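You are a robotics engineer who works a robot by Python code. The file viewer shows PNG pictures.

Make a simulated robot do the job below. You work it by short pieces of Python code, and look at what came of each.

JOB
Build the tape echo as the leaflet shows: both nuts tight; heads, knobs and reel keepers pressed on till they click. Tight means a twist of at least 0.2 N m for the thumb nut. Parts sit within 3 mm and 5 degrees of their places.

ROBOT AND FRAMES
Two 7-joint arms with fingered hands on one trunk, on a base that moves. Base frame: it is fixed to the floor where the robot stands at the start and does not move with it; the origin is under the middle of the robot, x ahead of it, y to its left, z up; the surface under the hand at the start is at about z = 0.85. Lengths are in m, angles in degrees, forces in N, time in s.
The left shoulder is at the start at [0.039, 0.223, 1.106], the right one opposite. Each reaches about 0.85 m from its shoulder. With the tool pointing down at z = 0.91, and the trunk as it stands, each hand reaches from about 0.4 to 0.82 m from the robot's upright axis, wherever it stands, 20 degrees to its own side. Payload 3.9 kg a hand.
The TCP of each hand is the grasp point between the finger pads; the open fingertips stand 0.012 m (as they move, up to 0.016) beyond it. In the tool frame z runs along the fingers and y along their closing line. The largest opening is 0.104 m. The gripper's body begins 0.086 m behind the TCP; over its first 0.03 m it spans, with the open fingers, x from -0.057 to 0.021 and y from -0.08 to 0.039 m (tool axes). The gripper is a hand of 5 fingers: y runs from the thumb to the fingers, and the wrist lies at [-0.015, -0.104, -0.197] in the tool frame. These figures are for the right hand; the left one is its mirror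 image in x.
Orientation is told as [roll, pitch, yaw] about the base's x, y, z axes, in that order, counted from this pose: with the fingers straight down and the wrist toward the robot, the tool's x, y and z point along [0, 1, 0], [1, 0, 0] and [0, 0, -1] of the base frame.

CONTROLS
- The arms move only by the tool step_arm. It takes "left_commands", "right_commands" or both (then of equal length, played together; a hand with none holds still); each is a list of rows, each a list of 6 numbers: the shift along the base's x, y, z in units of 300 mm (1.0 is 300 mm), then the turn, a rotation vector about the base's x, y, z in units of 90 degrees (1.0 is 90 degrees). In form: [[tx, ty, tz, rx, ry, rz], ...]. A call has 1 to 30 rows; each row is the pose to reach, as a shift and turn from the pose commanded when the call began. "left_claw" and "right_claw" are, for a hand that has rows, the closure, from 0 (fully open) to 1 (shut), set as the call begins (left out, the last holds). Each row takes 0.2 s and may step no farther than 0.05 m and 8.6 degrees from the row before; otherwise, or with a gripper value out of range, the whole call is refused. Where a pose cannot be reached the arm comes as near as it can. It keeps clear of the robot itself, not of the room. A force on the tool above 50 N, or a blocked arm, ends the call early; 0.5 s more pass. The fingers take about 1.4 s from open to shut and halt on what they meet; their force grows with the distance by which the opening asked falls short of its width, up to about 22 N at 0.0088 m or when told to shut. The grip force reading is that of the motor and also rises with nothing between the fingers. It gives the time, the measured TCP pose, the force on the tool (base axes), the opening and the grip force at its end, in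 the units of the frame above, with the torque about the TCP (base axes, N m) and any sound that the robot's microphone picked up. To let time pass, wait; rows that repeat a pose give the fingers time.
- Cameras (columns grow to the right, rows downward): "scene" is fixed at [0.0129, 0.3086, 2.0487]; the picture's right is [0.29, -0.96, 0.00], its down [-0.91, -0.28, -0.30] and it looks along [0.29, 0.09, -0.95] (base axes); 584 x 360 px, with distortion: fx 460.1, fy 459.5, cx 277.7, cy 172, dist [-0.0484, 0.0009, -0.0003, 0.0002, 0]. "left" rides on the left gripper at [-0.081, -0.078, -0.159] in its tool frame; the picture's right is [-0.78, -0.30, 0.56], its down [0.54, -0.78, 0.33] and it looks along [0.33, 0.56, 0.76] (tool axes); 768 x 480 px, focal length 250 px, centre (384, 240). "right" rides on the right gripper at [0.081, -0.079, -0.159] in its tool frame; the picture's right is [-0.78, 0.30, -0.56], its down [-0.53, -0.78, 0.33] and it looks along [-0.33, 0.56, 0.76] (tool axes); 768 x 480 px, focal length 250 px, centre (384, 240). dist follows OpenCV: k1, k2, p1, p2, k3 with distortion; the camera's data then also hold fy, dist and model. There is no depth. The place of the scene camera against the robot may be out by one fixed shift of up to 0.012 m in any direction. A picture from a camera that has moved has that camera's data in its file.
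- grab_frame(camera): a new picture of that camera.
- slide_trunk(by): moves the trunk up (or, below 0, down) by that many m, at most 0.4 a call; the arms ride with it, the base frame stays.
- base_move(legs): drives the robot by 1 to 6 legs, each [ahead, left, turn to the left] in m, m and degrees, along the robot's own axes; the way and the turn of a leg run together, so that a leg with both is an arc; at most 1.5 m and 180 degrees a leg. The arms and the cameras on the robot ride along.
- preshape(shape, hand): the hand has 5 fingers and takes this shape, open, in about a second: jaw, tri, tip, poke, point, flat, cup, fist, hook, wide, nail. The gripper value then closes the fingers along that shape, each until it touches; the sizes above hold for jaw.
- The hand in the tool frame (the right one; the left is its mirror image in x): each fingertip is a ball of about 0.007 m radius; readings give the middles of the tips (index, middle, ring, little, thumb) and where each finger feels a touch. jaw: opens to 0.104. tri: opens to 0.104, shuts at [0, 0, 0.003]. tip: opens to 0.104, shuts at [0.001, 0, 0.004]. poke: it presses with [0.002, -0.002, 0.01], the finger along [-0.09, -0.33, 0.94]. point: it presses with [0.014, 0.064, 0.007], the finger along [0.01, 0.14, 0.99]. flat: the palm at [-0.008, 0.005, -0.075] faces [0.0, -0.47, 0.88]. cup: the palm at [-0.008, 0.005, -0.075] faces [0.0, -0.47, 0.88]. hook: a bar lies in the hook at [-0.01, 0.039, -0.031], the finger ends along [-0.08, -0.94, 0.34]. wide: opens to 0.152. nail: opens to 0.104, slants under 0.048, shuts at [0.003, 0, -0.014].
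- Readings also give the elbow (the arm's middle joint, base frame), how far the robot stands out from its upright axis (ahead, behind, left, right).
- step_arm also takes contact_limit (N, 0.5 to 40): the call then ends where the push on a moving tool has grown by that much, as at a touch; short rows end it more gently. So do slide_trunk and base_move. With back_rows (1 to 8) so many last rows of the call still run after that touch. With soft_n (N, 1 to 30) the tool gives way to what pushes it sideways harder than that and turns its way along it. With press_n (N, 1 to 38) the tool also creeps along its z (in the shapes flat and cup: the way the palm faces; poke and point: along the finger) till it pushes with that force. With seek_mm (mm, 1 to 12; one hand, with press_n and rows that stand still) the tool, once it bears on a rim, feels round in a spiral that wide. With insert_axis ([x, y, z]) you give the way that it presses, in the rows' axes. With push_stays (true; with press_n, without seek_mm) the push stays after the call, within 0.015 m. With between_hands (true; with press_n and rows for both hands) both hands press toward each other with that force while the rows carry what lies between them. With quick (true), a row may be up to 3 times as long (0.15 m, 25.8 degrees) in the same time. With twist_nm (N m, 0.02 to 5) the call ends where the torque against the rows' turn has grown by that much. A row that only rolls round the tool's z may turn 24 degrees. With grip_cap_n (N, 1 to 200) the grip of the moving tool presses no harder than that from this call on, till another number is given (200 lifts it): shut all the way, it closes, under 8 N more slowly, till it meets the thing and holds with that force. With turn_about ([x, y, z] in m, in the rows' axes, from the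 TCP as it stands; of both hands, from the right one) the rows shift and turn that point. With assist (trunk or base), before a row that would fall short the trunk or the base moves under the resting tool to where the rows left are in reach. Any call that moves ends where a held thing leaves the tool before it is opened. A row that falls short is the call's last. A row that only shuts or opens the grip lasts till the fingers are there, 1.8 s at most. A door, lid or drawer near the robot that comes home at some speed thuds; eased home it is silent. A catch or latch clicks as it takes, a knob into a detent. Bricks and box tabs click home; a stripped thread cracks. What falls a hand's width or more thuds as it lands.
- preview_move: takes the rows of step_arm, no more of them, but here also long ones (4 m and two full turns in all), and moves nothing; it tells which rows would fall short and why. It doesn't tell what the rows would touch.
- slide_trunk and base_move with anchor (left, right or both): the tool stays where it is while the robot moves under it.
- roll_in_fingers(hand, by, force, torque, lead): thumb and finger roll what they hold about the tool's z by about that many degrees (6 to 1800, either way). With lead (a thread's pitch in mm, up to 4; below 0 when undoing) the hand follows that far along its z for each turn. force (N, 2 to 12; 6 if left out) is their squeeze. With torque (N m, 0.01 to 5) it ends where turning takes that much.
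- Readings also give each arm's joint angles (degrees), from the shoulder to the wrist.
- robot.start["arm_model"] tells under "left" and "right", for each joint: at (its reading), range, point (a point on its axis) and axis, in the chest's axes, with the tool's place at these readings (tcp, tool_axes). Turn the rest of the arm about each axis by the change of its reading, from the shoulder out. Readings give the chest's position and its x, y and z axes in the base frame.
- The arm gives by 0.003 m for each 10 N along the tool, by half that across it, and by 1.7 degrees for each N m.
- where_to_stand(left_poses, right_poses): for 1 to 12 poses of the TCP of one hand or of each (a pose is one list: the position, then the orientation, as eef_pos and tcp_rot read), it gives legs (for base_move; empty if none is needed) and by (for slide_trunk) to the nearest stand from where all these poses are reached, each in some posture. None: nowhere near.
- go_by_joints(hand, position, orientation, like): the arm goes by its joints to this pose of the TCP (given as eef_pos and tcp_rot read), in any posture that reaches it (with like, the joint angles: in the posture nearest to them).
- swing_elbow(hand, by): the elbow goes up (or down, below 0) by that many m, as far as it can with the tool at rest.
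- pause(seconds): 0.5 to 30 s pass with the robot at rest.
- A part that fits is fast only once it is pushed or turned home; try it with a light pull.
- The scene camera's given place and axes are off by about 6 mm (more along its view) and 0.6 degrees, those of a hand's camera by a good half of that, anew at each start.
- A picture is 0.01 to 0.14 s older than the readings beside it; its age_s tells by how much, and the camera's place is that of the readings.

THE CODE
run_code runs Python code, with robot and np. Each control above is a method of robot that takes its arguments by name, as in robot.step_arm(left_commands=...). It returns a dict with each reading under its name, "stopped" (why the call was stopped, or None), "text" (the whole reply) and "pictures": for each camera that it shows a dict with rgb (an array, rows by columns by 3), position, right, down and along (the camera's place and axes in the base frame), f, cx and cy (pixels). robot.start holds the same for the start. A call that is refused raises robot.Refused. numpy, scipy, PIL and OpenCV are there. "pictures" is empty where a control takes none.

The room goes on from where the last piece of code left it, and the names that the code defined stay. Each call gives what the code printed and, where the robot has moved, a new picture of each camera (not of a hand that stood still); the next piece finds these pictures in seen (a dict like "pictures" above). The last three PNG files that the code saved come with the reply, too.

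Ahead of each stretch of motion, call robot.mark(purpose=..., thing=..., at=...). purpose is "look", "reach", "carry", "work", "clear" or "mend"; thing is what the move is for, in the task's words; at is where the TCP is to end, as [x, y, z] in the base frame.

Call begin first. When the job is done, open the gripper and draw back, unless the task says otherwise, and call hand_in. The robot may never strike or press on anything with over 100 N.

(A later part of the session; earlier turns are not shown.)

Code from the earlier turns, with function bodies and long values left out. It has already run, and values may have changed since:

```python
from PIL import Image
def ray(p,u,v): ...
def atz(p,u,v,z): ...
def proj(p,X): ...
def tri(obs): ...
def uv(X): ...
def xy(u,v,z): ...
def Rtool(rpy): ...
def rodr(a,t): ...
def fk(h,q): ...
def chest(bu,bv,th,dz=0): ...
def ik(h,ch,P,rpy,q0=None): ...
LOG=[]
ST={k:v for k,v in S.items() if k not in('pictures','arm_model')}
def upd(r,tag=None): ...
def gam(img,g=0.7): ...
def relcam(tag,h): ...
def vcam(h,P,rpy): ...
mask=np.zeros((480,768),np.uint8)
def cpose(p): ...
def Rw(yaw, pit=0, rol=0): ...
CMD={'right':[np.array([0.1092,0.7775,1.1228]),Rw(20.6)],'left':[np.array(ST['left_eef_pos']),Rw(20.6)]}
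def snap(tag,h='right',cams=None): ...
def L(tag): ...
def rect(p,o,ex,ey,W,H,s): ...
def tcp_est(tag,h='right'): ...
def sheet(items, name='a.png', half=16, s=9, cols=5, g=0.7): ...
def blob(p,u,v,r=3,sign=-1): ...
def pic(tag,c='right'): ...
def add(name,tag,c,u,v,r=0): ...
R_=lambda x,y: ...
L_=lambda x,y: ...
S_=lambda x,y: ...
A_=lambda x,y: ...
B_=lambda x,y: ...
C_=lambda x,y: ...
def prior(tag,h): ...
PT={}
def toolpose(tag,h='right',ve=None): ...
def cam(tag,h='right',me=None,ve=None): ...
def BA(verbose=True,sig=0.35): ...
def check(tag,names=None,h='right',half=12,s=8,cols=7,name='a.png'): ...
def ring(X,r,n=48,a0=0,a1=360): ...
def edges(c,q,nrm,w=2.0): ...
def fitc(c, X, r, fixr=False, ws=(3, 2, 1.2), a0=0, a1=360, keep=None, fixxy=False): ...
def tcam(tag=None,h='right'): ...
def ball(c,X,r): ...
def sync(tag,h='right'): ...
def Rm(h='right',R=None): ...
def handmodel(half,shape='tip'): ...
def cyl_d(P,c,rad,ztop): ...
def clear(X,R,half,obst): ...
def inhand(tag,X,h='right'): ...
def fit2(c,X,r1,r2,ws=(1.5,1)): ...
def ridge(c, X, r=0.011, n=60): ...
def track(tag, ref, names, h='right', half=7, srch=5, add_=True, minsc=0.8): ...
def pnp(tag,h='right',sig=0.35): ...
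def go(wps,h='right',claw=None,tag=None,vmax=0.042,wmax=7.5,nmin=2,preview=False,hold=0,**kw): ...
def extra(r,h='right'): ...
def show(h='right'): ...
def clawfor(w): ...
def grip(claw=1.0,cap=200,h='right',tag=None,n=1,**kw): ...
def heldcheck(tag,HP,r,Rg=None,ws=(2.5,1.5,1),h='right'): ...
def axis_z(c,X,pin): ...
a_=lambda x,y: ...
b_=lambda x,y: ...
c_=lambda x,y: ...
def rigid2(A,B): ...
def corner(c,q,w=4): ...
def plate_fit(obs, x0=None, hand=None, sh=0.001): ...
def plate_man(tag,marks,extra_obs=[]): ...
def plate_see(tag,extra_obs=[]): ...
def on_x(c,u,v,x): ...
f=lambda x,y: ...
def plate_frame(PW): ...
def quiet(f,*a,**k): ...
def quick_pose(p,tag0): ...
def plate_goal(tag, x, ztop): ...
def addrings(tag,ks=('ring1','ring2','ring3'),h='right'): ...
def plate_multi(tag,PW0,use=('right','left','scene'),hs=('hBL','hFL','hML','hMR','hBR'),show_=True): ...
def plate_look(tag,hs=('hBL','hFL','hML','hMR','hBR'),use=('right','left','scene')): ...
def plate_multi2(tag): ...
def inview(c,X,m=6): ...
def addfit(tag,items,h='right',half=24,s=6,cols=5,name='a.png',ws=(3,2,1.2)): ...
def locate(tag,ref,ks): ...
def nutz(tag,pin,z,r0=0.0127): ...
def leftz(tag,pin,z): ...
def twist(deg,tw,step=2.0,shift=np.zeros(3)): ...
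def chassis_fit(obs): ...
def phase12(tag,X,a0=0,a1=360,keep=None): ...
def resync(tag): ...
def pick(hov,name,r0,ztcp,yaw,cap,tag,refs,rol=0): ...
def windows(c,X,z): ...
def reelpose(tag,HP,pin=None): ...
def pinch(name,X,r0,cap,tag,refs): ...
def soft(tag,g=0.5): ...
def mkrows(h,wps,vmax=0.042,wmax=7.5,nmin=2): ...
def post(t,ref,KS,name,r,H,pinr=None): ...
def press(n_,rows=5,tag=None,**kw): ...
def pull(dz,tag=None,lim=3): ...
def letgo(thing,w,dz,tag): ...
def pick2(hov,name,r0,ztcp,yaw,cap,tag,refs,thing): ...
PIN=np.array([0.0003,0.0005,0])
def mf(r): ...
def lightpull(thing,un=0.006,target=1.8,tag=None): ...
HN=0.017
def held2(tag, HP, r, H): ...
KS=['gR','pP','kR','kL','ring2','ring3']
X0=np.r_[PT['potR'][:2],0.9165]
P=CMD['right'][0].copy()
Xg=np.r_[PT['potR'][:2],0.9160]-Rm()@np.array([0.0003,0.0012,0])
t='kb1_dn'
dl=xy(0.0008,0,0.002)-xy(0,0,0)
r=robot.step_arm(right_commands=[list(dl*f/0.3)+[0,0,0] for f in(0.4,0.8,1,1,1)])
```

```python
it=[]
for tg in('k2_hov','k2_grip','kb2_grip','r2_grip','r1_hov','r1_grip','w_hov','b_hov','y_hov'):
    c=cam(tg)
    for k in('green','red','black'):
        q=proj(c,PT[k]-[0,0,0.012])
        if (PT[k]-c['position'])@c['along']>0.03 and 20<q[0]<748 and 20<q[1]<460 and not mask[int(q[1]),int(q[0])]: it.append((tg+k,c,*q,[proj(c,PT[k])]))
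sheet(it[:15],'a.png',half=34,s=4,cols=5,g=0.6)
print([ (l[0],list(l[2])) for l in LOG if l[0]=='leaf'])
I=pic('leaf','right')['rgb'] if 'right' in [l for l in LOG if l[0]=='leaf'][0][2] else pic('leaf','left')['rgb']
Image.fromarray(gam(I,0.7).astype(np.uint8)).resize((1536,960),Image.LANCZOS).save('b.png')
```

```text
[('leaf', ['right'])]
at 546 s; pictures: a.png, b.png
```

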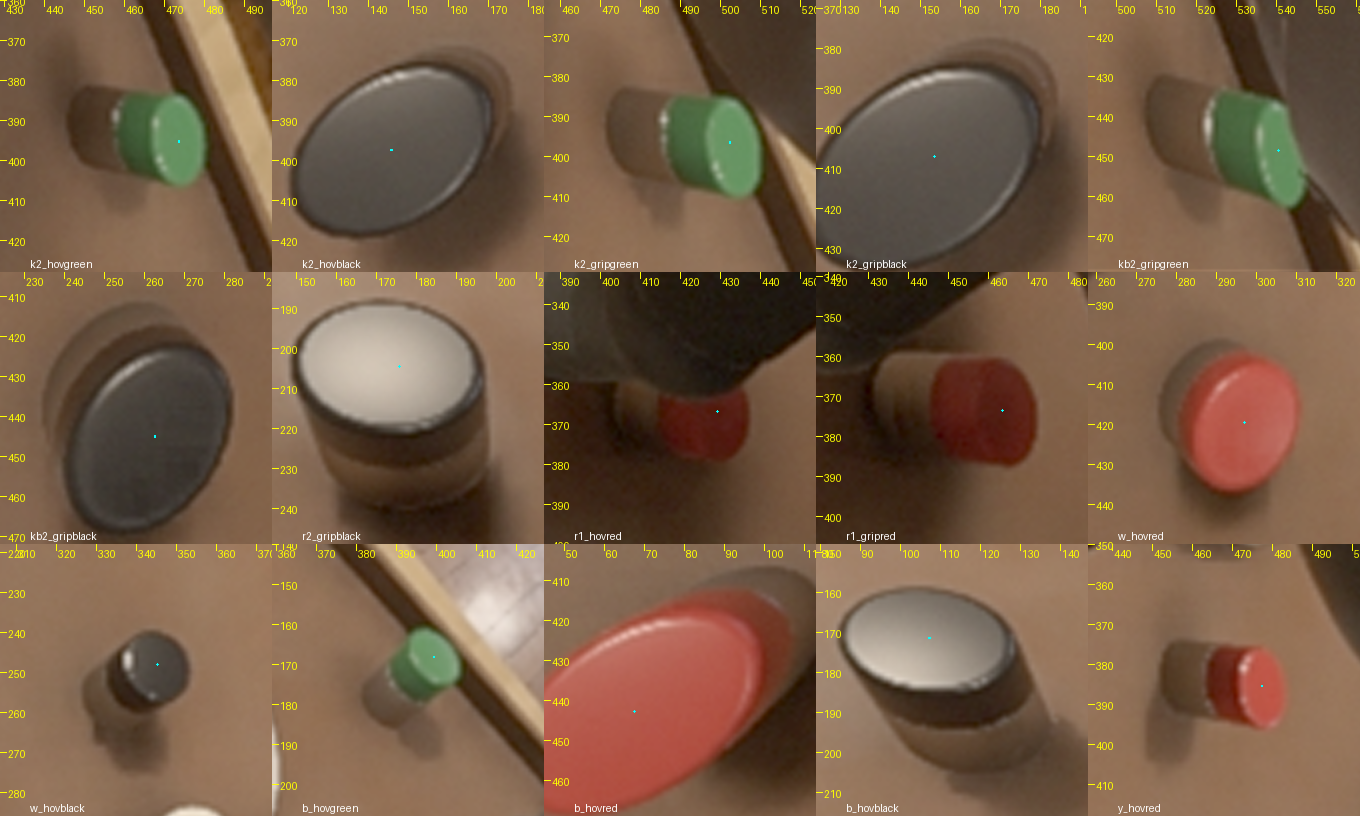

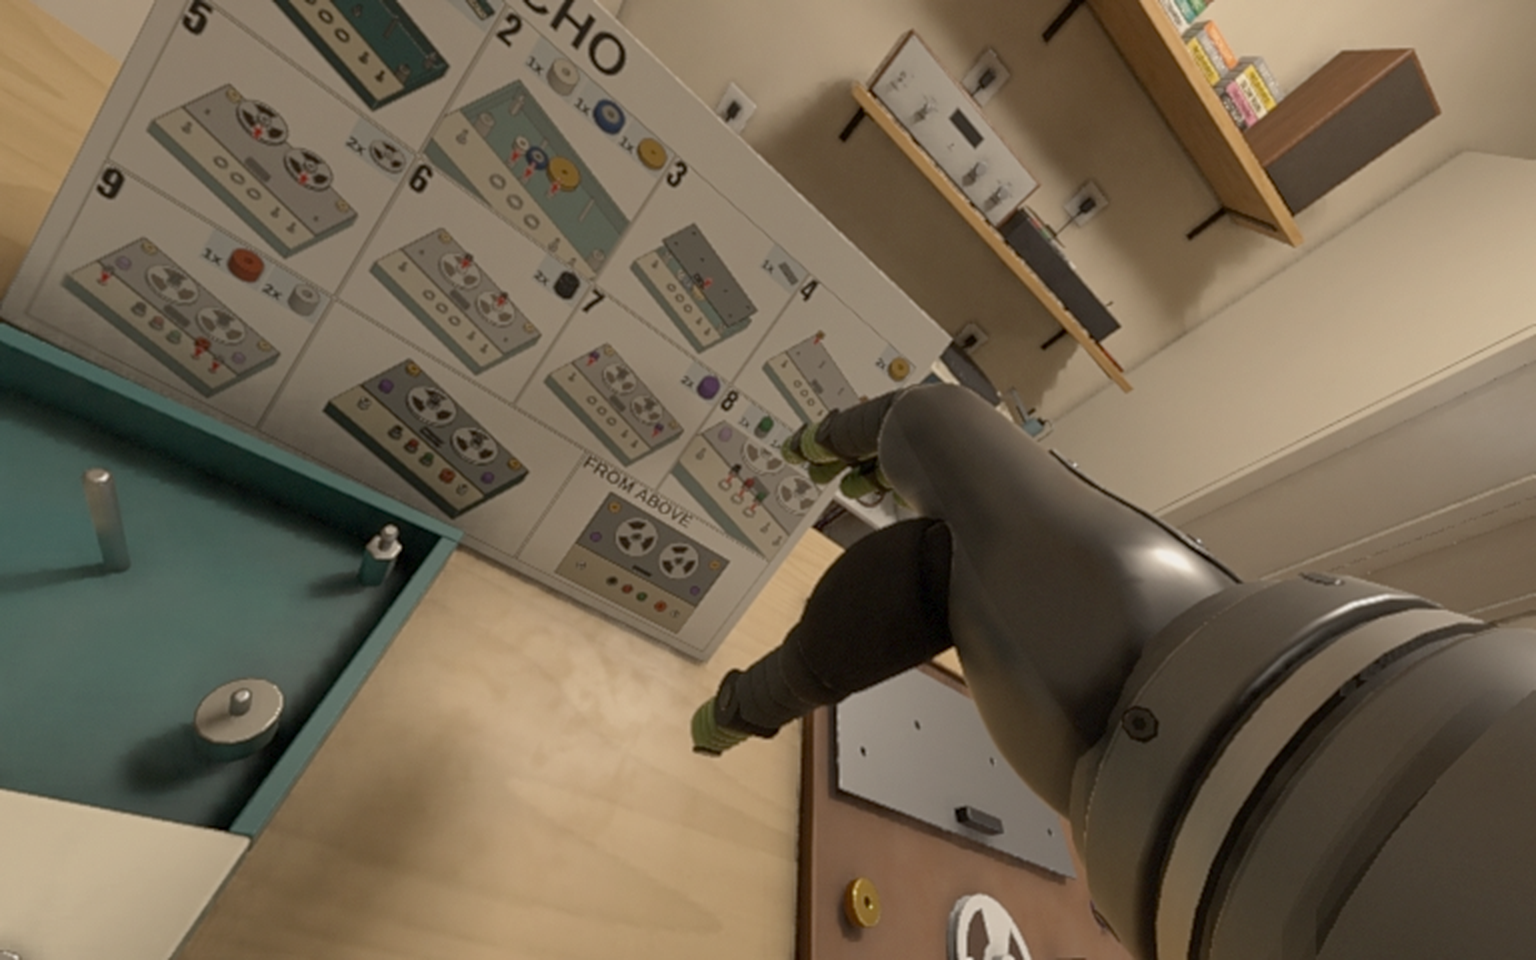

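```python
letgo('right knob',0.036,0.035,'kb1_up3');t='kb1_up3';locate(t,'kb1_pin',KS);resync(t)
c=cam(t);X0=np.r_[PT['potR'][:2],0.9162];X,rr,_=fitc(c,X0,0.011,ws=(2,1.5,1));print(uv(X-X0)*1000,rr*2000)
sheet([('n',c,*proj(c,X0),[proj(c,ring(X0,0.011,40)),proj(c,ring(X0-[0,0,HN],0.011,40))])],'b.png',half=35,s=9,g=0.5)
R=Rw(-43);H=np.r_[PT['green'][:2],0.904]-Rm(R=R)@PIN
W=[(xy(0.485,0.47,0.975),Rw(12)),(xy(0.47,0.12,0.98),Rw(-16)),(xy(0.415,-0.235,0.95),Rw(-41)),(H+[0,0,0.015],R),(H,R)]
go(W,preview=True,vmax=0.044)
robot.mark(purpose='reach',thing='green head',at=H.tolist())
r=go(W,vmax=0.044,tag='hg_hov');t='hg_hov'
addfit(t,[('green',0.0088),('black',0.0086),('guide2',0.009)],ws=(3,2,1),half=30,s=5,cols=5)
print('measured - cmd',(uv(toolpose(t)[0]-CMD['right'][0])*1000).round(1))
```

```text
right t 548.4 uv [0.4865 0.5365 0.954 ] rot [-0.2, -0.1, 37.3] Fuv [ 0.8 -1.2 -0.4] T [-0.02, -0.03, -0.02] w 0.0356 gf 0.1 stop 
{'gR': ([0.0, -1.0], 0.75), 'pP': ([0.25, -0.75], 0.64), 'kR': ([-0.75, -1.5], 0.98), 'kL': ([-1.0, -1.5], 0.96), 'ring2': ([-1.25, -1.25], 0.97), 'ring3': ([-0.75, -1.0], 0.93)}
pnp [-0.4 -1.1 -0.2] [-0.01  0.03 -0.1 ] {'ring2': [-0.3, -0.4], 'ring3': [-0.2, -0.1], 'kL': [0.1, 0.4], 'kR': [0.7, 0.5]}
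sync [-0.3 -0.3  1.9] rot err [-0.09 -0.05  0.16]
[-0.3402  0.1139  0.    ] 21.605971911229815
25 every row is in reach
right t 554.3 uv [ 0.4034 -0.2784  0.9046] rot [0.0, 0.1, -22.0] Fuv [0.7 0.3 0.3] T [0.0, -0.02, 0.01] w 0.0357 gf 0.1 stop 
green [0.1 0.7 0. ] 17.4  | black out
guide2 out

measured - cmd [-0.  -0.2  0.4]
at 554 s; pictures: scene, right, left, b.png, a.png
```

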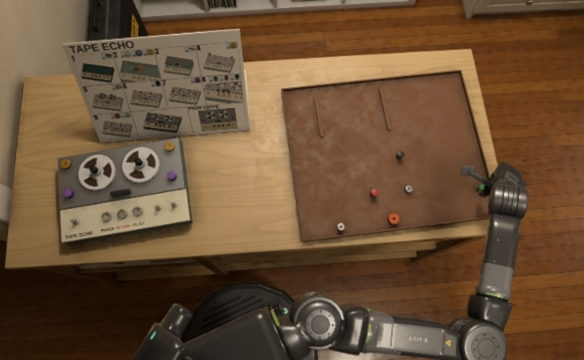

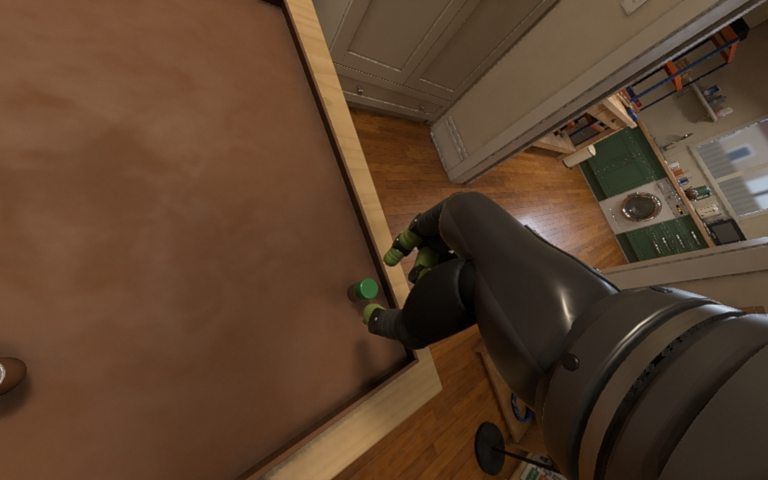

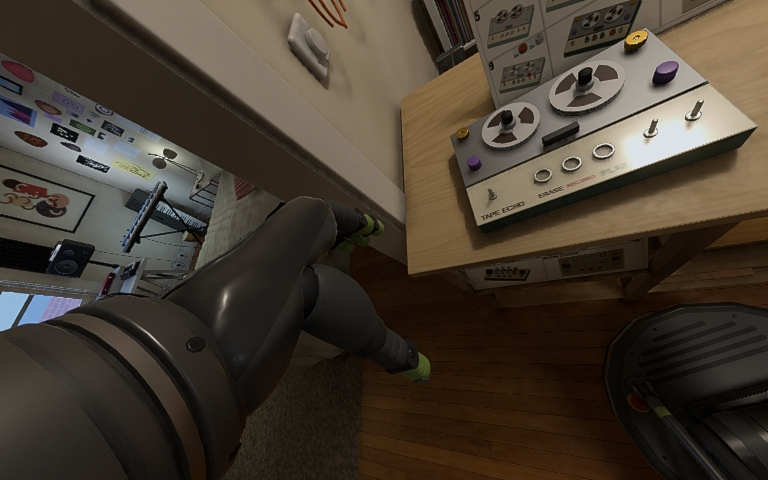

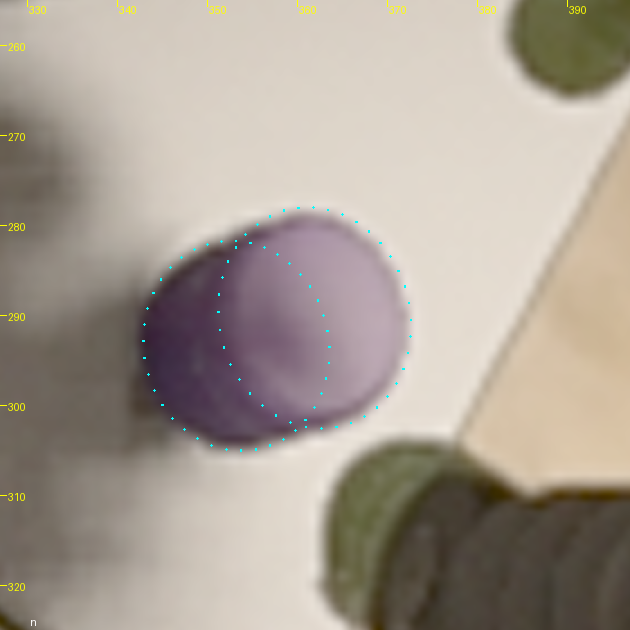

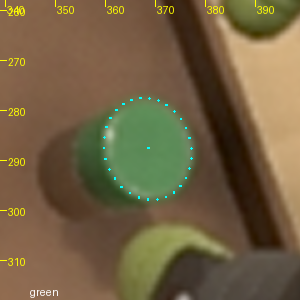

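```python
PIN=np.array([0.0002,0.0006,0]);HH=0.026
HP=pick2(t,'green',0.0088,0.8770,-43,10,'hg_grip',[],'green head')
```

```text
soft sync [-0.  -0.2  0.4]
right t 555.9 uv [ 0.4024 -0.2773  0.8778] rot [0.1, 0.1, -22.0] Fuv [ 0.3 -0.4  0. ] T [0.02, -0.04, -0.02] w 0.0357 gf 0.1 stop 
before pinch, in hand [ 1.1  0.8 -2.8] d 17.5
right t 558.4 uv [ 0.4024 -0.2772  0.8779] rot [0.0, 0.1, -22.0] Fuv [ 0.9 -0.   0.4] T [0.06, 0.02, -0.01] w 0.0133 gf 10.4 stop 
   right_mean force: [-0.03, -0.06, 0.1]
   right_touch: [[0.0009, 0.0107, 0.0036], -, -, -, [0.0014, -0.0073, 0.0029]]
  tips [0.0014, 0.0157, 0.0039] [0.0002, -0.0129, 0.0031]
part [ 0.4051 -0.2773  0.8798] d 17.4 in hand [ 1.1  1.4 -2.6]
at 558 s; pictures: scene, right, b.png
```

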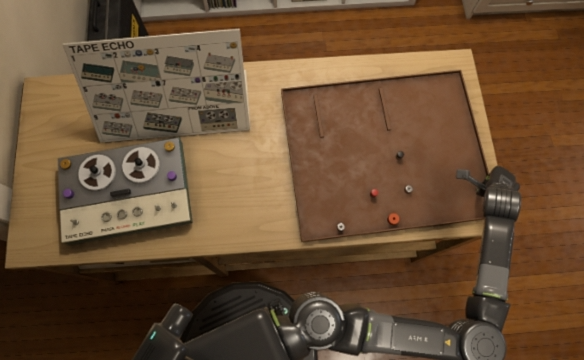

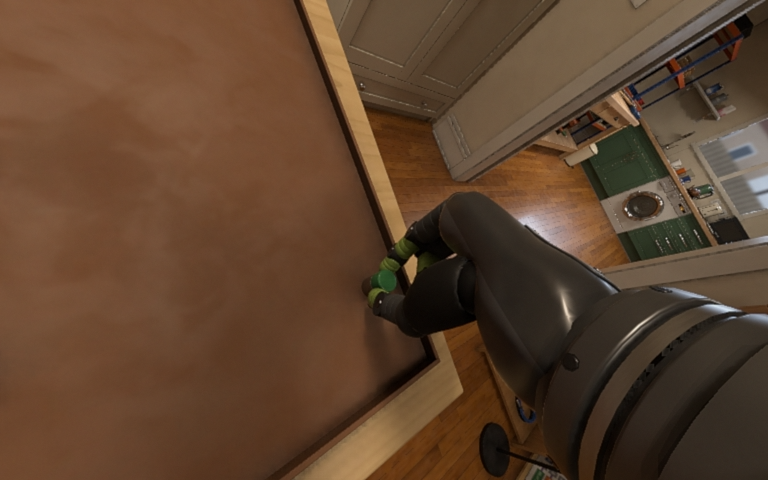

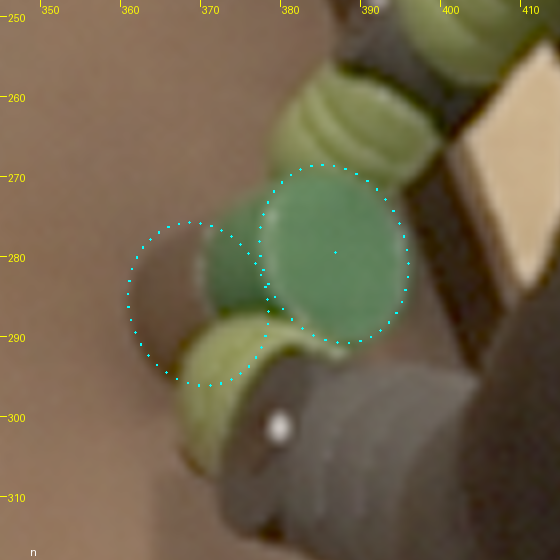

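```python
soft('hg_grip');P=CMD['right'][0].copy()
R=Rw(25);T=PT['ring3']+[0,0,HH+0.007]-Rm(R=R)@HP
robot.mark(purpose='carry',thing='green head to the PLAY ring',at=T.tolist())
W=[(P+[0,0,0.008],None),(P+[0,0,0.04],None),(xy(0.425,-0.20,0.96),Rw(-38)),(xy(0.47,0.20,0.99),Rw(-8)),(xy(0.41,0.58,0.985),Rw(23)),(T+[0,0,0.028],R),(T,R)]
rows,_,_=mkrows('right',W,0.044);print([np.round(uv(P+np.array(x[:3])*0.3),3).tolist() for x in rows[-10:]])
go(W,preview=True,vmax=0.044)
r=go(W,vmax=0.044,claw=1.0,tag='hg_pin');t='hg_pin'
print(check(t,['gL','gR','ring1','ring2','ring3','kL','kR','pP','studL','cFL'],name='b.png'))
c=cam(t);sheet([(k,c,*proj(c,PT[k]),[proj(c,ring(PT[k],0.0095,40)),proj(c,ring(PT[k],0.0125,40))]) for k in('ring1','ring2','ring3')],'a.png',half=36,s=6,cols=4)
```

```text
soft sync [-0.8  0.7  0.2]
[[0.444, 0.419, 0.989], [0.435, 0.462, 0.988], [0.426, 0.505, 0.987], [0.417, 0.547, 0.986], [0.408, 0.59, 0.983], [0.402, 0.618, 0.969], [0.401, 0.625, 0.95], [0.401, 0.625, 0.938], [0.401, 0.625, 0.932], [0.401, 0.625, 0.931]]
28 every row is in reach
right t 565.1 uv [0.4003 0.622  0.9323] rot [0.0, 0.2, 45.9] Fuv [ 0.4  0.7 -0.4] T [-0.01, -0.01, 0.0] w 0.0129 gf 10.0 stop 
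   right_touch: [[0.0014, 0.0097, 0.0037], -, -, -, [0.0011, -0.0074, 0.0031]]
{'gL': array([236.4, 116.7]), 'gR': array([448.3, 360.2]), 'ring1': array([302.4, 214.2]), 'ring2': array([334.2, 250.3]), 'ring3': array([364.4, 284.7]), 'kL': array([392.1, 131.2]), 'kR': array([459.6, 218.4]), 'pP': array([418. , 326.1]), 'studL': array([352.3,  78.5]), 'cFL': array([131.5, 115.7])}
at 565 s; pictures: scene, right, b.png, a.png
```

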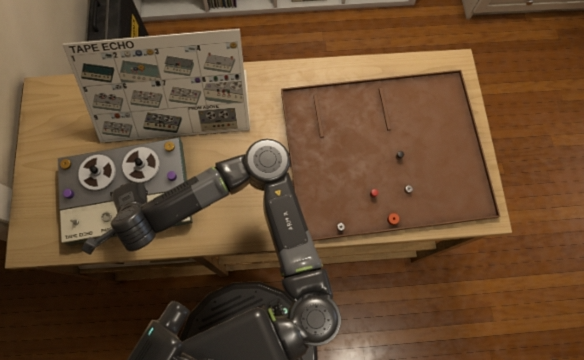

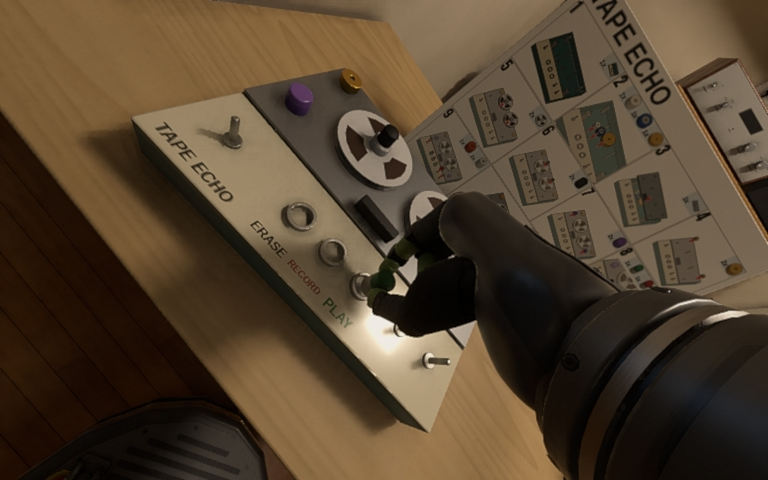

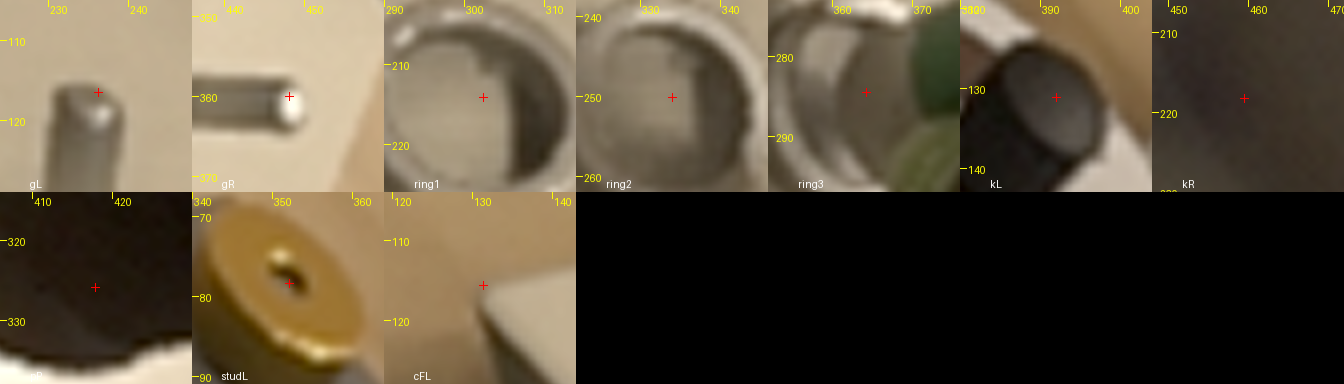

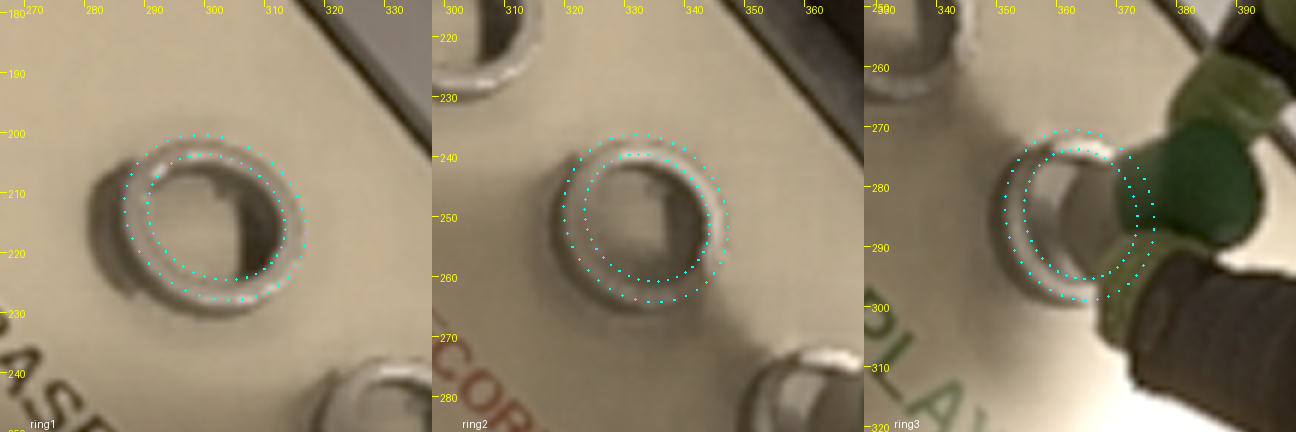

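```python
add('gL',t,'right',235.3,118.3);add('gR',t,'right',448.5,361.2);add('kL',t,'right',391.5,131.7);add('cFL',t,'right',130.6,117.4);addrings(t,('ring1','ring2'));pnp(t)
def headview(t,ring_):
    Xt,Xb=held2(t,HP,0.0088,HH);c=cam(t);print('top',uv(Xt),'top to ring',(uv(PT[ring_]-Xt)*1000).round(1),'bottom to ring',(uv(PT[ring_]-Xb)*1000).round(1));print('measured - cmd',(uv(toolpose(t)[0]-CMD['right'][0])*1000).round(1))
    sheet([('n',c,372,283,[proj(c,ring(Xt,0.0088,40)),proj(c,ring(Xb,0.0088,40)),proj(c,ring(PT[ring_],0.0095,40)),proj(c,ring(PT[ring_],0.0125,40))]),('n',c,372,283,[proj(c,Xt)])],'a.png',half=30,s=11,g=0.5);return Xt,Xb
Xt,Xb=headview(t,'ring3')
```

```text
pnp [0.7 0.6 0.3] [ 0.05  0.04 -0.08] {'cFL': [-0.1, -0.1], 'gL': [0.3, -0.3], 'ring1': [0.2, -0.0], 'ring2': [-0.2, -0.0], 'gR': [-0.3, 0.0], 'kL': [0.2, 0.3]}
top shift [ 1.  -0.7  0. ] bottom vs top [-0.9  0.4 26. ]
top [0.4004 0.6248 0.9341] top to ring [  1.1   1.4 -33.8] bottom to ring [ 0.4  2.  -7.8]
measured - cmd [ 0.  -2.   0.8]
at 565 s; pictures: a.png
```

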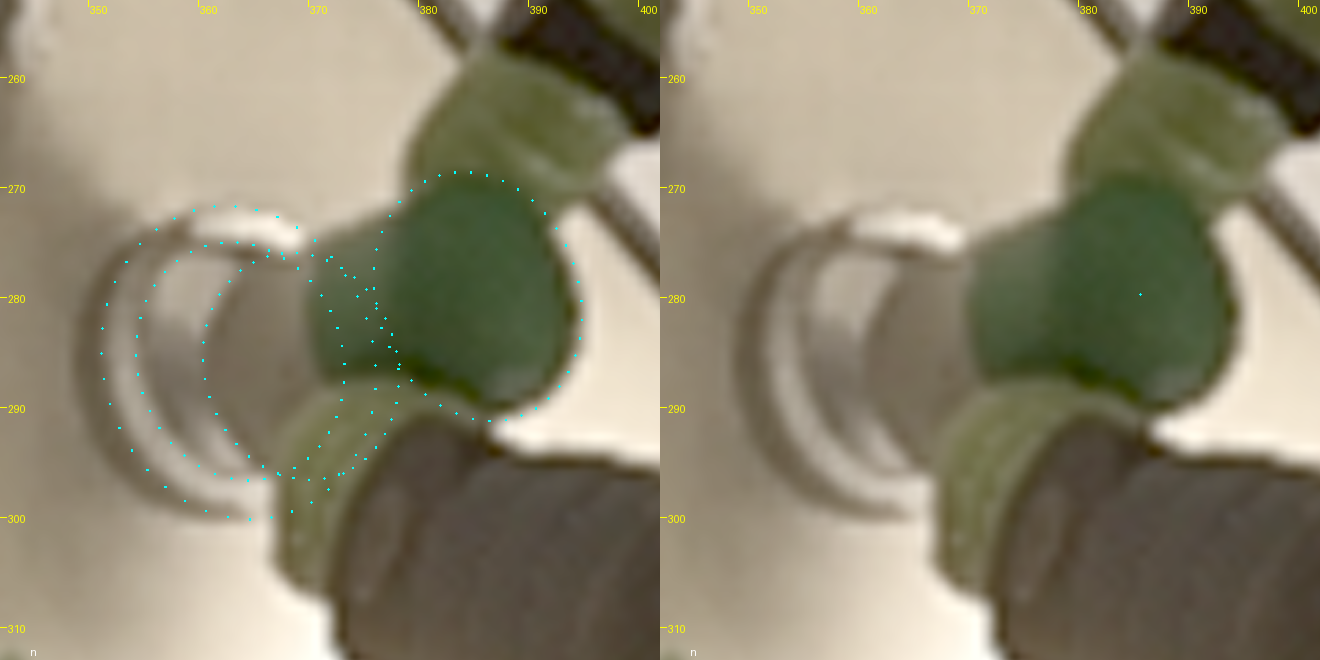

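```python
HB=inhand(t,Xb);soft(t);T=PT['ring3']+[0,0,0.0018]-toolpose(t)[1]@HB;P=CMD['right'][0].copy()
robot.mark(purpose='carry',thing='green head into the PLAY ring',at=(T-[0,0,0.009]).tolist())
r=go([(np.r_[T[:2],P[2]-0.003],None),(T,None)],vmax=0.003,contact_limit=2.5,tag='hg_m');t='hg_m'
KS=['gL','gR','kL','ring1','ring2','cFL'];locate(t,'hg_pin',KS);Xb=toolpose(t)[0]+toolpose(t)[1]@HB;print('bottom to ring',(uv(PT['ring3']-Xb)*1000).round(1))
Xt,Xb=headview(t,'ring3')
```

```text
soft sync [ 0.  -2.   0.8]
right t 566.2 uv [0.3993 0.6261 0.9262] rot [0.0, 0.2, 45.9] Fuv [-0.1  0.6 -0.1] T [-0.03, -0.01, 0.01] w 0.0129 gf 9.7 stop 
   right_touch: [[0.0016, 0.01, 0.0041], -, -, -, [0.0011, -0.0061, 0.0031]]
{'gL': ([-3.0, -0.5], 0.99), 'gR': ([-1.0, 0.5], 0.99), 'kL': ([-1.25, -0.5], 0.99), 'ring1': ([-2.0, 0.0], 0.98), 'ring2': ([-1.5, 0.0], 0.95), 'cFL': ([-3.5, -0.25], 0.97)}
pnp [ 1.3 -0.7 -0.1] [ 0.04  0.04 -0.08] {'cFL': [-0.1, -0.1], 'gL': [0.5, -0.2], 'ring1': [0.2, 0.0], 'ring2': [-0.3, 0.1], 'gR': [-0.2, -0.0], 'kL': [0.1, 0.3]}
bottom to ring [-0.1 -0.1 -2. ]
top shift [ 1.  -0.7  0. ] bottom vs top [ 0.5 -1.2 26. ]
top [0.4009 0.6268 0.9283] top to ring [  0.5  -0.6 -28. ] bottom to ring [ 1.9 -0.6 -2. ]
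measured - cmd [0.1 0.  0.2]
at 566 s; pictures: scene, right, a.png
```

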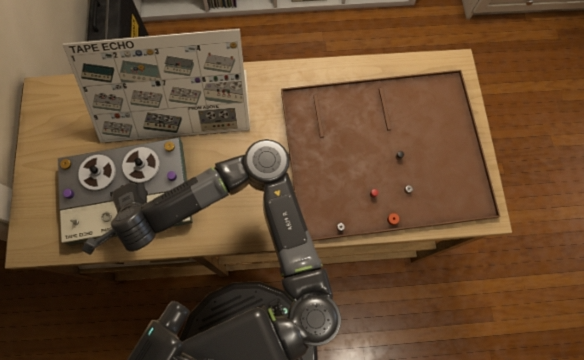

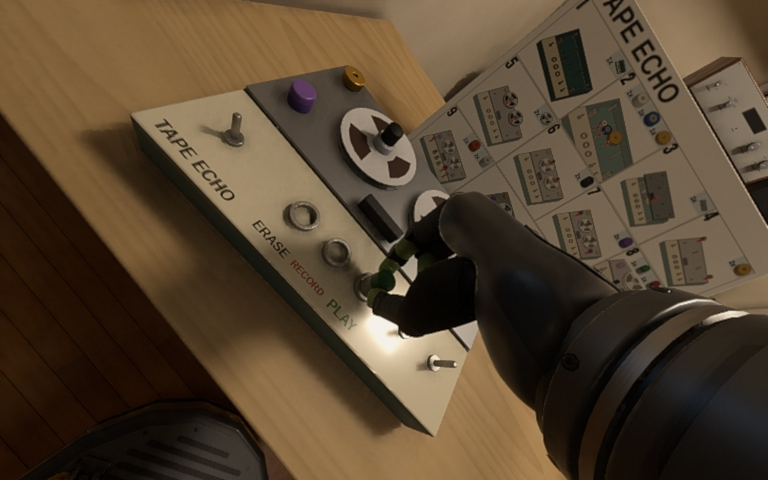

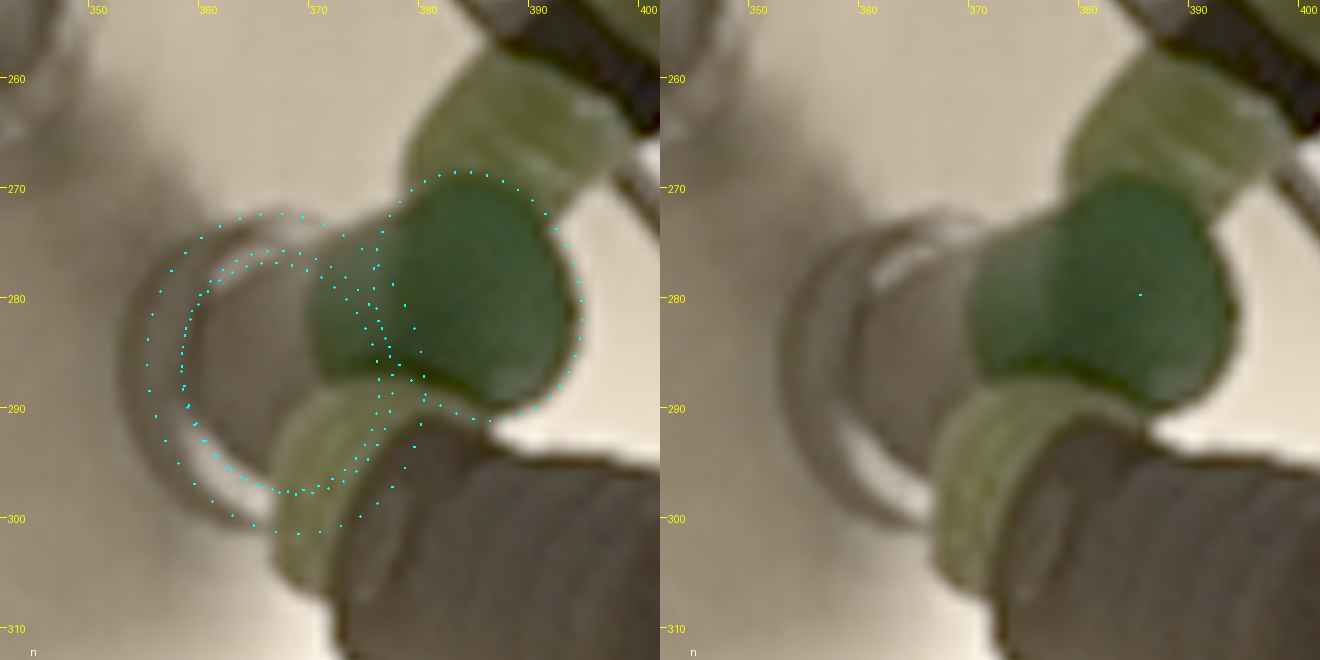

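```python
P=CMD['right'][0].copy()
r=go([(P-[0,0,0.0085],None)],vmax=0.0025,contact_limit=2.5,tag='hg_in');t='hg_in'
locate(t,'hg_m',KS);Xb=toolpose(t)[0]+toolpose(t)[1]@HB;print('bottom',uv(Xb),'to ring',(uv(PT['ring3']-Xb)*1000).round(1))
if Xb[2]<0.8975:
    robot.mark(purpose='work',thing='press the green head home',at=(CMD['right'][0]-[0,0,0.002]).tolist())
    r=press(11,5,'hg_pr');t='hg_pr';locate(t,'hg_m',KS)
Xt,Xb=headview(t,'ring3')
```

```text
!! off by [0.8 0.  2.3]
right t 568.0 uv [0.4019 0.6246 0.9193] rot [0.0, 0.2, 45.9] Fuv [-0.2  1.1 -0.4] T [0.03, 0.02, 0.0] w 0.0128 gf 9.8 stop stopped in row 6 (right hand): the force on the tool changed by as much as was asked; the 
   right_touch: [[0.0007, 0.0099, 0.0039], -, -, -, [0.0019, -0.0083, 0.0034]]
   heard: snap
{'gL': ([-0.25, 0.0], 0.98), 'gR': ([-0.5, -1.25], 0.99), 'kL': ([-0.5, 0.0], 0.99), 'ring1': ([-0.25, -0.25], 0.97), 'ring2': ([-0.5, -0.5], 0.96), 'cFL': ([0.25, 0.25], 0.99)}
pnp [-0.4 -0.5  0.5] [ 0.05  0.04 -0.06] {'cFL': [-0.2, -0.1], 'gL': [0.5, -0.1], 'ring1': [0.2, -0.1], 'ring2': [-0.2, 0.1], 'gR': [-0.2, 0.2], 'kL': [-0.0, 0.1]}
bottom [0.402  0.6263 0.8957] to ring [-0.6 -0.1  4.6]
right t 569.3 uv [0.4011 0.6252 0.9179] rot [0.3, -0.3, 45.8] Fuv [-0.5 -0.9 12.2] T [0.03, -0.01, 0.0] w 0.013 gf 9.8 stop 
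   right_mean force: [-0.03, -0.49, 9.09]
   right_touch: [[0.0007, 0.01, 0.005], -, -, -, [0.0009, -0.0078, 0.003]]
{'gL': ([-1.25, 0.25], 0.99), 'gR': ([-1.0, 0.0], 0.99), 'kL': ([-0.75, 0.0], 0.98), 'ring1': ([-1.0, 0.0], 0.96), 'ring2': ([-1.0, 0.0], 0.95), 'cFL': ([-1.25, 0.25], 0.98)}
pnp [ 0.5 -0.4  0.4] [ 0.03  0.05 -0.03] {'cFL': [-0.2, -0.0], 'gL': [0.5, -0.3], 'ring1': [0.2, 0.1], 'ring2': [-0.3, 0.2], 'gR': [-0.0, -0.1], 'kL': [-0.0, 0.2]}
top shift [ 0.3 -0.4 -0. ] bottom vs top [-0.3 -0.3 26. ]
top [0.4022 0.6266 0.9202] top to ring [ -0.7  -0.4 -19.9] bottom to ring [-0.6 -0.2  6.1]
measured - cmd [ 0.7 -0.2 -0.3]
at 569 s; pictures: scene, right, a.png
```

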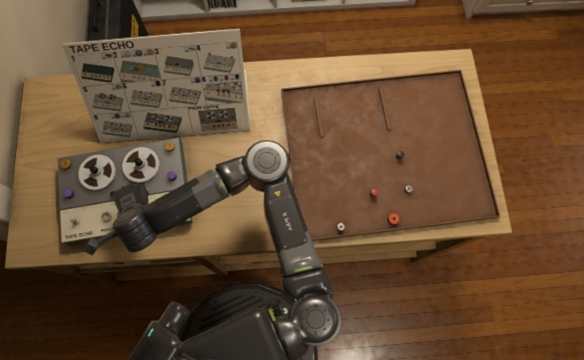

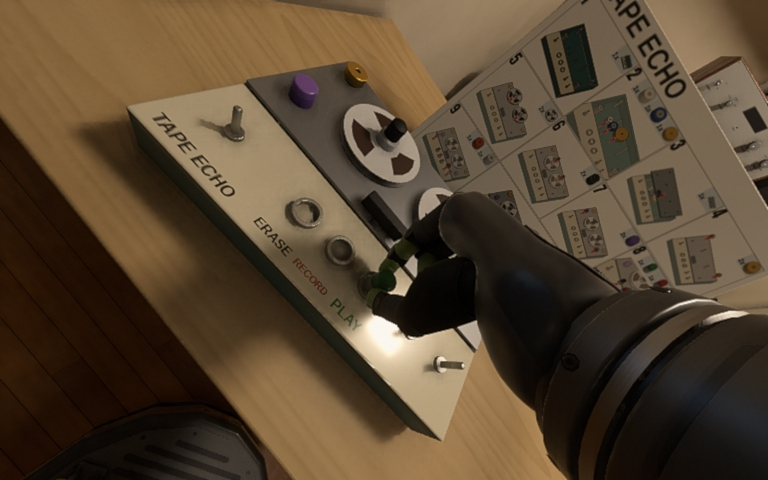

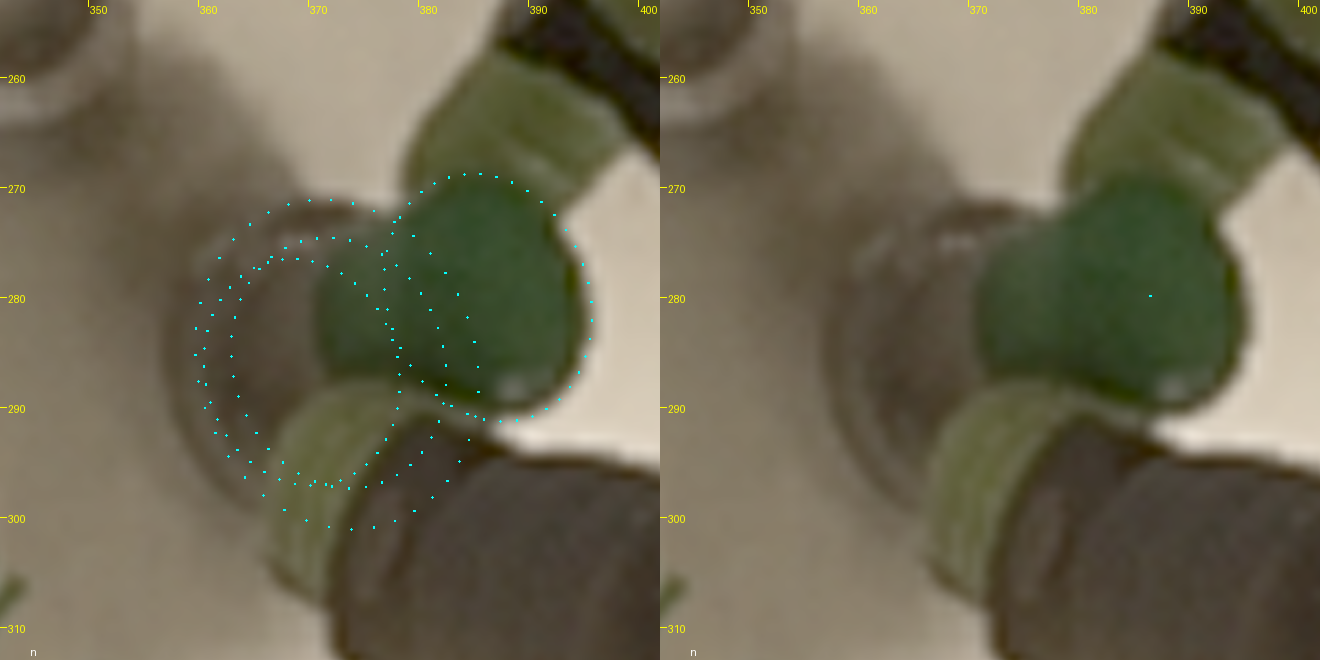

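```python
def lightpull(thing,un=0.0065,target=2.2,tag=None):
    robot.mark(purpose='work',thing='light pull on '+thing,at=(CMD['right'][0]+[0,0,0.003]).tolist())
    z0=ST['right_eef_pos'][2];dl=np.array([0,0,un])
    for i in range(4):
        r=robot.step_arm(right_commands=[list(dl*f/0.3)+[0,0,0] for f in(0.4,0.8,1,1,1)]);upd(r);show('right');extra(r)
        F=0.6*mf(r)+0.4*np.array(r['right_ft_force'])
        if F[2]<-1.3 or 'heard' in r['text'] or r['right_eef_pos'][2]-z0>0.005: break
        dl=np.r_[np.clip(F[:2]*0.0003,-0.001,0.001),np.clip((F[2]+target)/1400,0.0012,0.004)]
    CMD['right'][0]=np.array(r['right_eef_pos']);print('pull',F.round(1),'rose mm',round((r['right_eef_pos'][2]-z0)*1000,1))
    if tag: snap(tag)
    return r,F
r,F=lightpull('the green head',tag='hg_pull')
```

```text
right t 570.6 uv [0.402  0.6244 0.9185] rot [0.0, 0.0, 45.9] Fuv [0.9 2.9 0.6] T [0.06, -0.04, 0.01] w 0.0129 gf 10.4 stop 
   right_mean force: [-0.57, 1.93, 0.61]
   right_touch: [[0.0016, 0.0097, 0.0041], -, -, -, [0.0022, -0.0083, 0.0029]]
right t 571.8 uv [0.4022 0.6254 0.9196] rot [0.0, 0.1, 45.9] Fuv [-0.4  1.2 -2.8] T [-0.01, 0.0, 0.02] w 0.0129 gf 9.7 stop 
   right_mean force: [-0.54, 0.46, -2.45]
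   right_touch: [[0.001, 0.0102, 0.0025], -, -, -, [0.0025, -0.0083, 0.0034]]
pull [-0.6  0.7 -2.6] rose mm 1.7
at 572 s; pictures: scene
```

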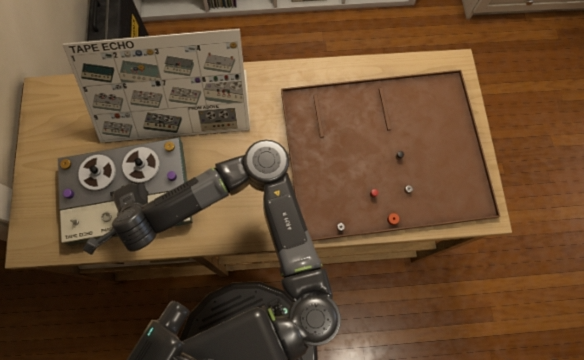

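```python
letgo('green head',0.036,0.035,'hg_up');t='hg_up';locate(t,'hg_pin',KS);resync(t)
def seated(t,k,z,r,H,name='b.png'):
    c=cam(t);X0=np.r_[PT[k][:2],z];X,rr,_=fitc(c,X0,r,ws=(2,1.5,1));print(k,'top off',(uv(X-X0)*1000).round(1),'d',round(rr*2000,1))
    sheet([('n',c,*proj(c,X0-[0,0,H/2]),[proj(c,ring(X0,r,40)),proj(c,ring(X0-[0,0,H],r,40))])],name,half=35,s=9,g=0.5)
seated(t,'ring3',0.921,0.0088,0.0207)
R=Rw(-27);H=np.r_[PT['red'][:2],0.904]-Rm(R=R)@PIN
W=[(xy(0.41,0.57,0.98),Rw(22)),(xy(0.44,0.29,0.98),Rw(-2)),(xy(0.418,0.055,0.95),Rw(-25)),(H+[0,0,0.015],R),(H,R)]
go(W,preview=True,vmax=0.044)
robot.mark(purpose='reach',thing='red head',at=H.tolist())
r=go(W,vmax=0.044,tag='hr_hov');t='hr_hov'
addfit(t,[('red',0.0088),('black',0.0086),('guide2',0.009),('guide1',0.009),('orange',0.014)],ws=(3,2,1),half=30,s=4,cols=5)
print('measured - cmd',(uv(toolpose(t)[0]-CMD['right'][0])*1000).round(1))
```

```text
right t 574.6 uv [0.4018 0.6254 0.9553] rot [0.0, 0.1, 45.9] Fuv [-0.1 -0.1  0.4] T [0.01, -0.02, 0.0] w 0.0337 gf 0.0 stop 
{'gL': ([-0.75, 0.0], 0.98), 'gR': ([-0.75, -1.0], 0.99), 'kL': ([-1.5, 0.25], 0.88), 'ring1': ([-0.5, -0.25], 0.96), 'ring2': ([-0.75, -0.75], 0.92), 'cFL': ([-1.0, 0.0], 0.95)}
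pnp [-0.  -0.7  0.7] [ 0.05 -0.01 -0.1 ] {'cFL': [0.1, 0.1], 'gL': [0.1, -0.3], 'ring1': [-0.1, -0.0], 'ring2': [-0.1, 0.4], 'gR': [-0.3, 0.2], 'kL': [0.7, -0.2]}
sync [-0.5 -0.3  0.8] rot err [ 0.05  0.15 -0.23]
ring3 top off [0.2 0.  0. ] d 17.7
20 right hand would fall short: row 11, 12, 13, 14 (row 11: joint 4 at its end (1 is at the shoulder); short by 0.011 m and 1.0 degrees; another posture of the arm reaches the last pose; with assist the robot looks for a place from which the rows are in reach)
!! off by [ 24.1 222.6  75.6]
right t 577.4 uv [0.4362 0.2337 0.9796] rot [-0.3, 0.0, 13.9] Fuv [ 0.3  0.4 -0.4] T [-0.01, 0.01, 0.0] w 0.034 gf 0.1 stop 
   right hand out of reach, approached as far as the arm can: row 11 (row 11: joint 4 at its end (1 is at the shoulder); short by 0.012 m and 1.0 degrees)
red [-0.  -1.5  0. ] 17.8  | black [-1.1  1.7  0. ] 12.8 DROPPED | guide2 [ 0.3 -1.6  0. ] 11.7 DROPPED | guide1 [-0.5 -0.2  0. ] 17.4  | orange [-0.4 -0.2  0. ] 28.1  | 
measured - cmd [ 0.4  0.2 -0.4]
at 577 s; pictures: scene, right, b.png, a.png
```

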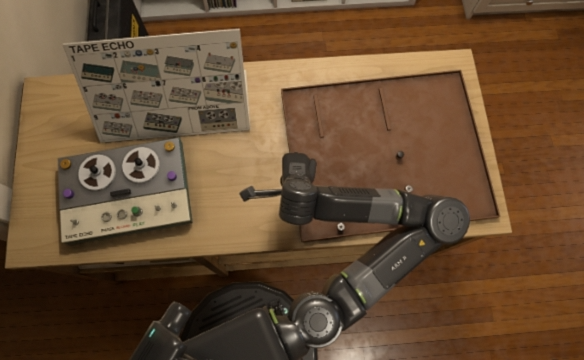

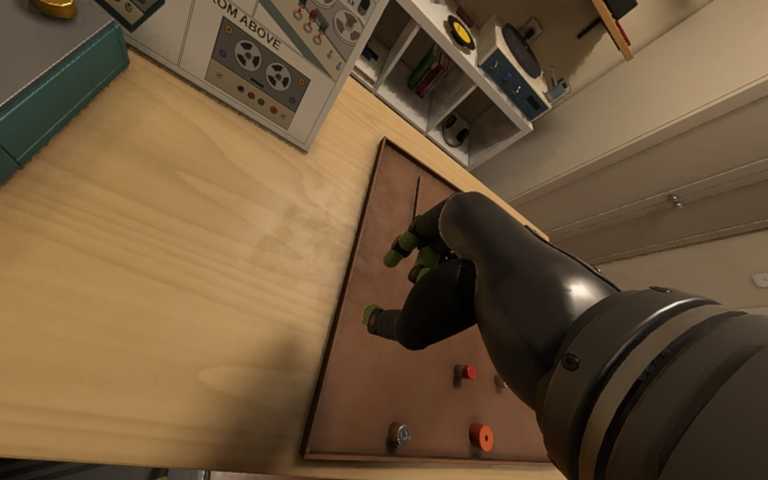

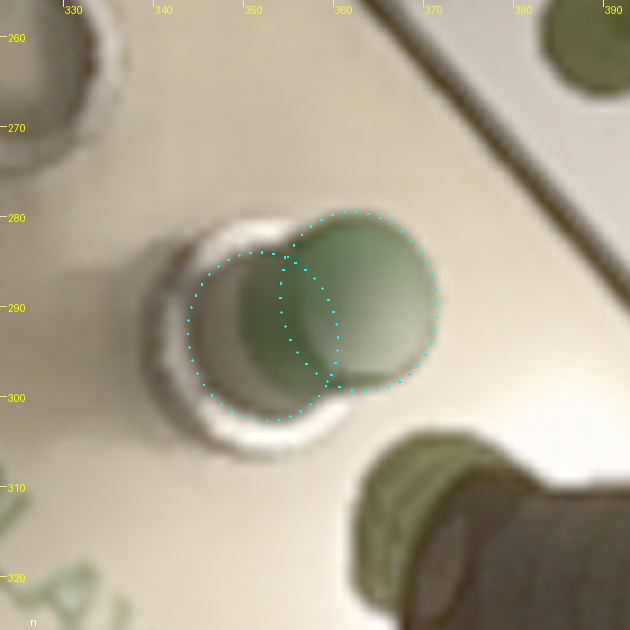

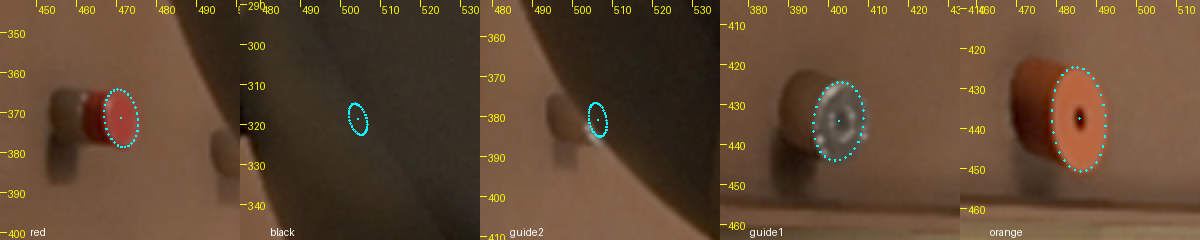

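```python
def reach_ok(W,vmax=0.044):
    rows,_,_=mkrows('right',W,vmax);tx=robot.preview_move(right_commands=rows)['text'].split('\n')[0];ok='every row is in reach' in tx
    print(len(rows),'rows:',tx);return ok
resync(t)
W=[(xy(0.462,0.15,0.975),Rw(-15)),(xy(0.435,0.04,0.945),Rw(-26)),(H+[0,0,0.015],R),(H,R)]
if reach_ok(W,0.035):
    r=go(W,vmax=0.035,tag='hr_hov2');t='hr_hov2'
    addfit(t,[('red',0.0088),('guide1',0.009),('orange',0.014)],ws=(3,2,1),half=30,s=4,cols=5)
    print('measured - cmd',(uv(toolpose(t)[0]-CMD['right'][0])*1000).round(1))
```

```text
sync [ 0.4  0.2 -0.4] rot err [-0.19  0.05 19.88]
13 rows: every row is in reach
right t 581.3 uv [0.4133 0.0146 0.9042] rot [-0.1, -0.2, -6.3] Fuv [ 0.3  0.3 -0.6] T [-0.02, -0.02, 0.04] w 0.034 gf 0.0 stop 
red [ 0.3 -1.   0. ] 17.0  | guide1 [-0.1 -0.3  0. ] 17.4  | orange [ 0.2 -0.2  0. ] 27.9  | 
measured - cmd [1.7 2.9 0.4]
at 581 s; pictures: scene, right, a.png
```

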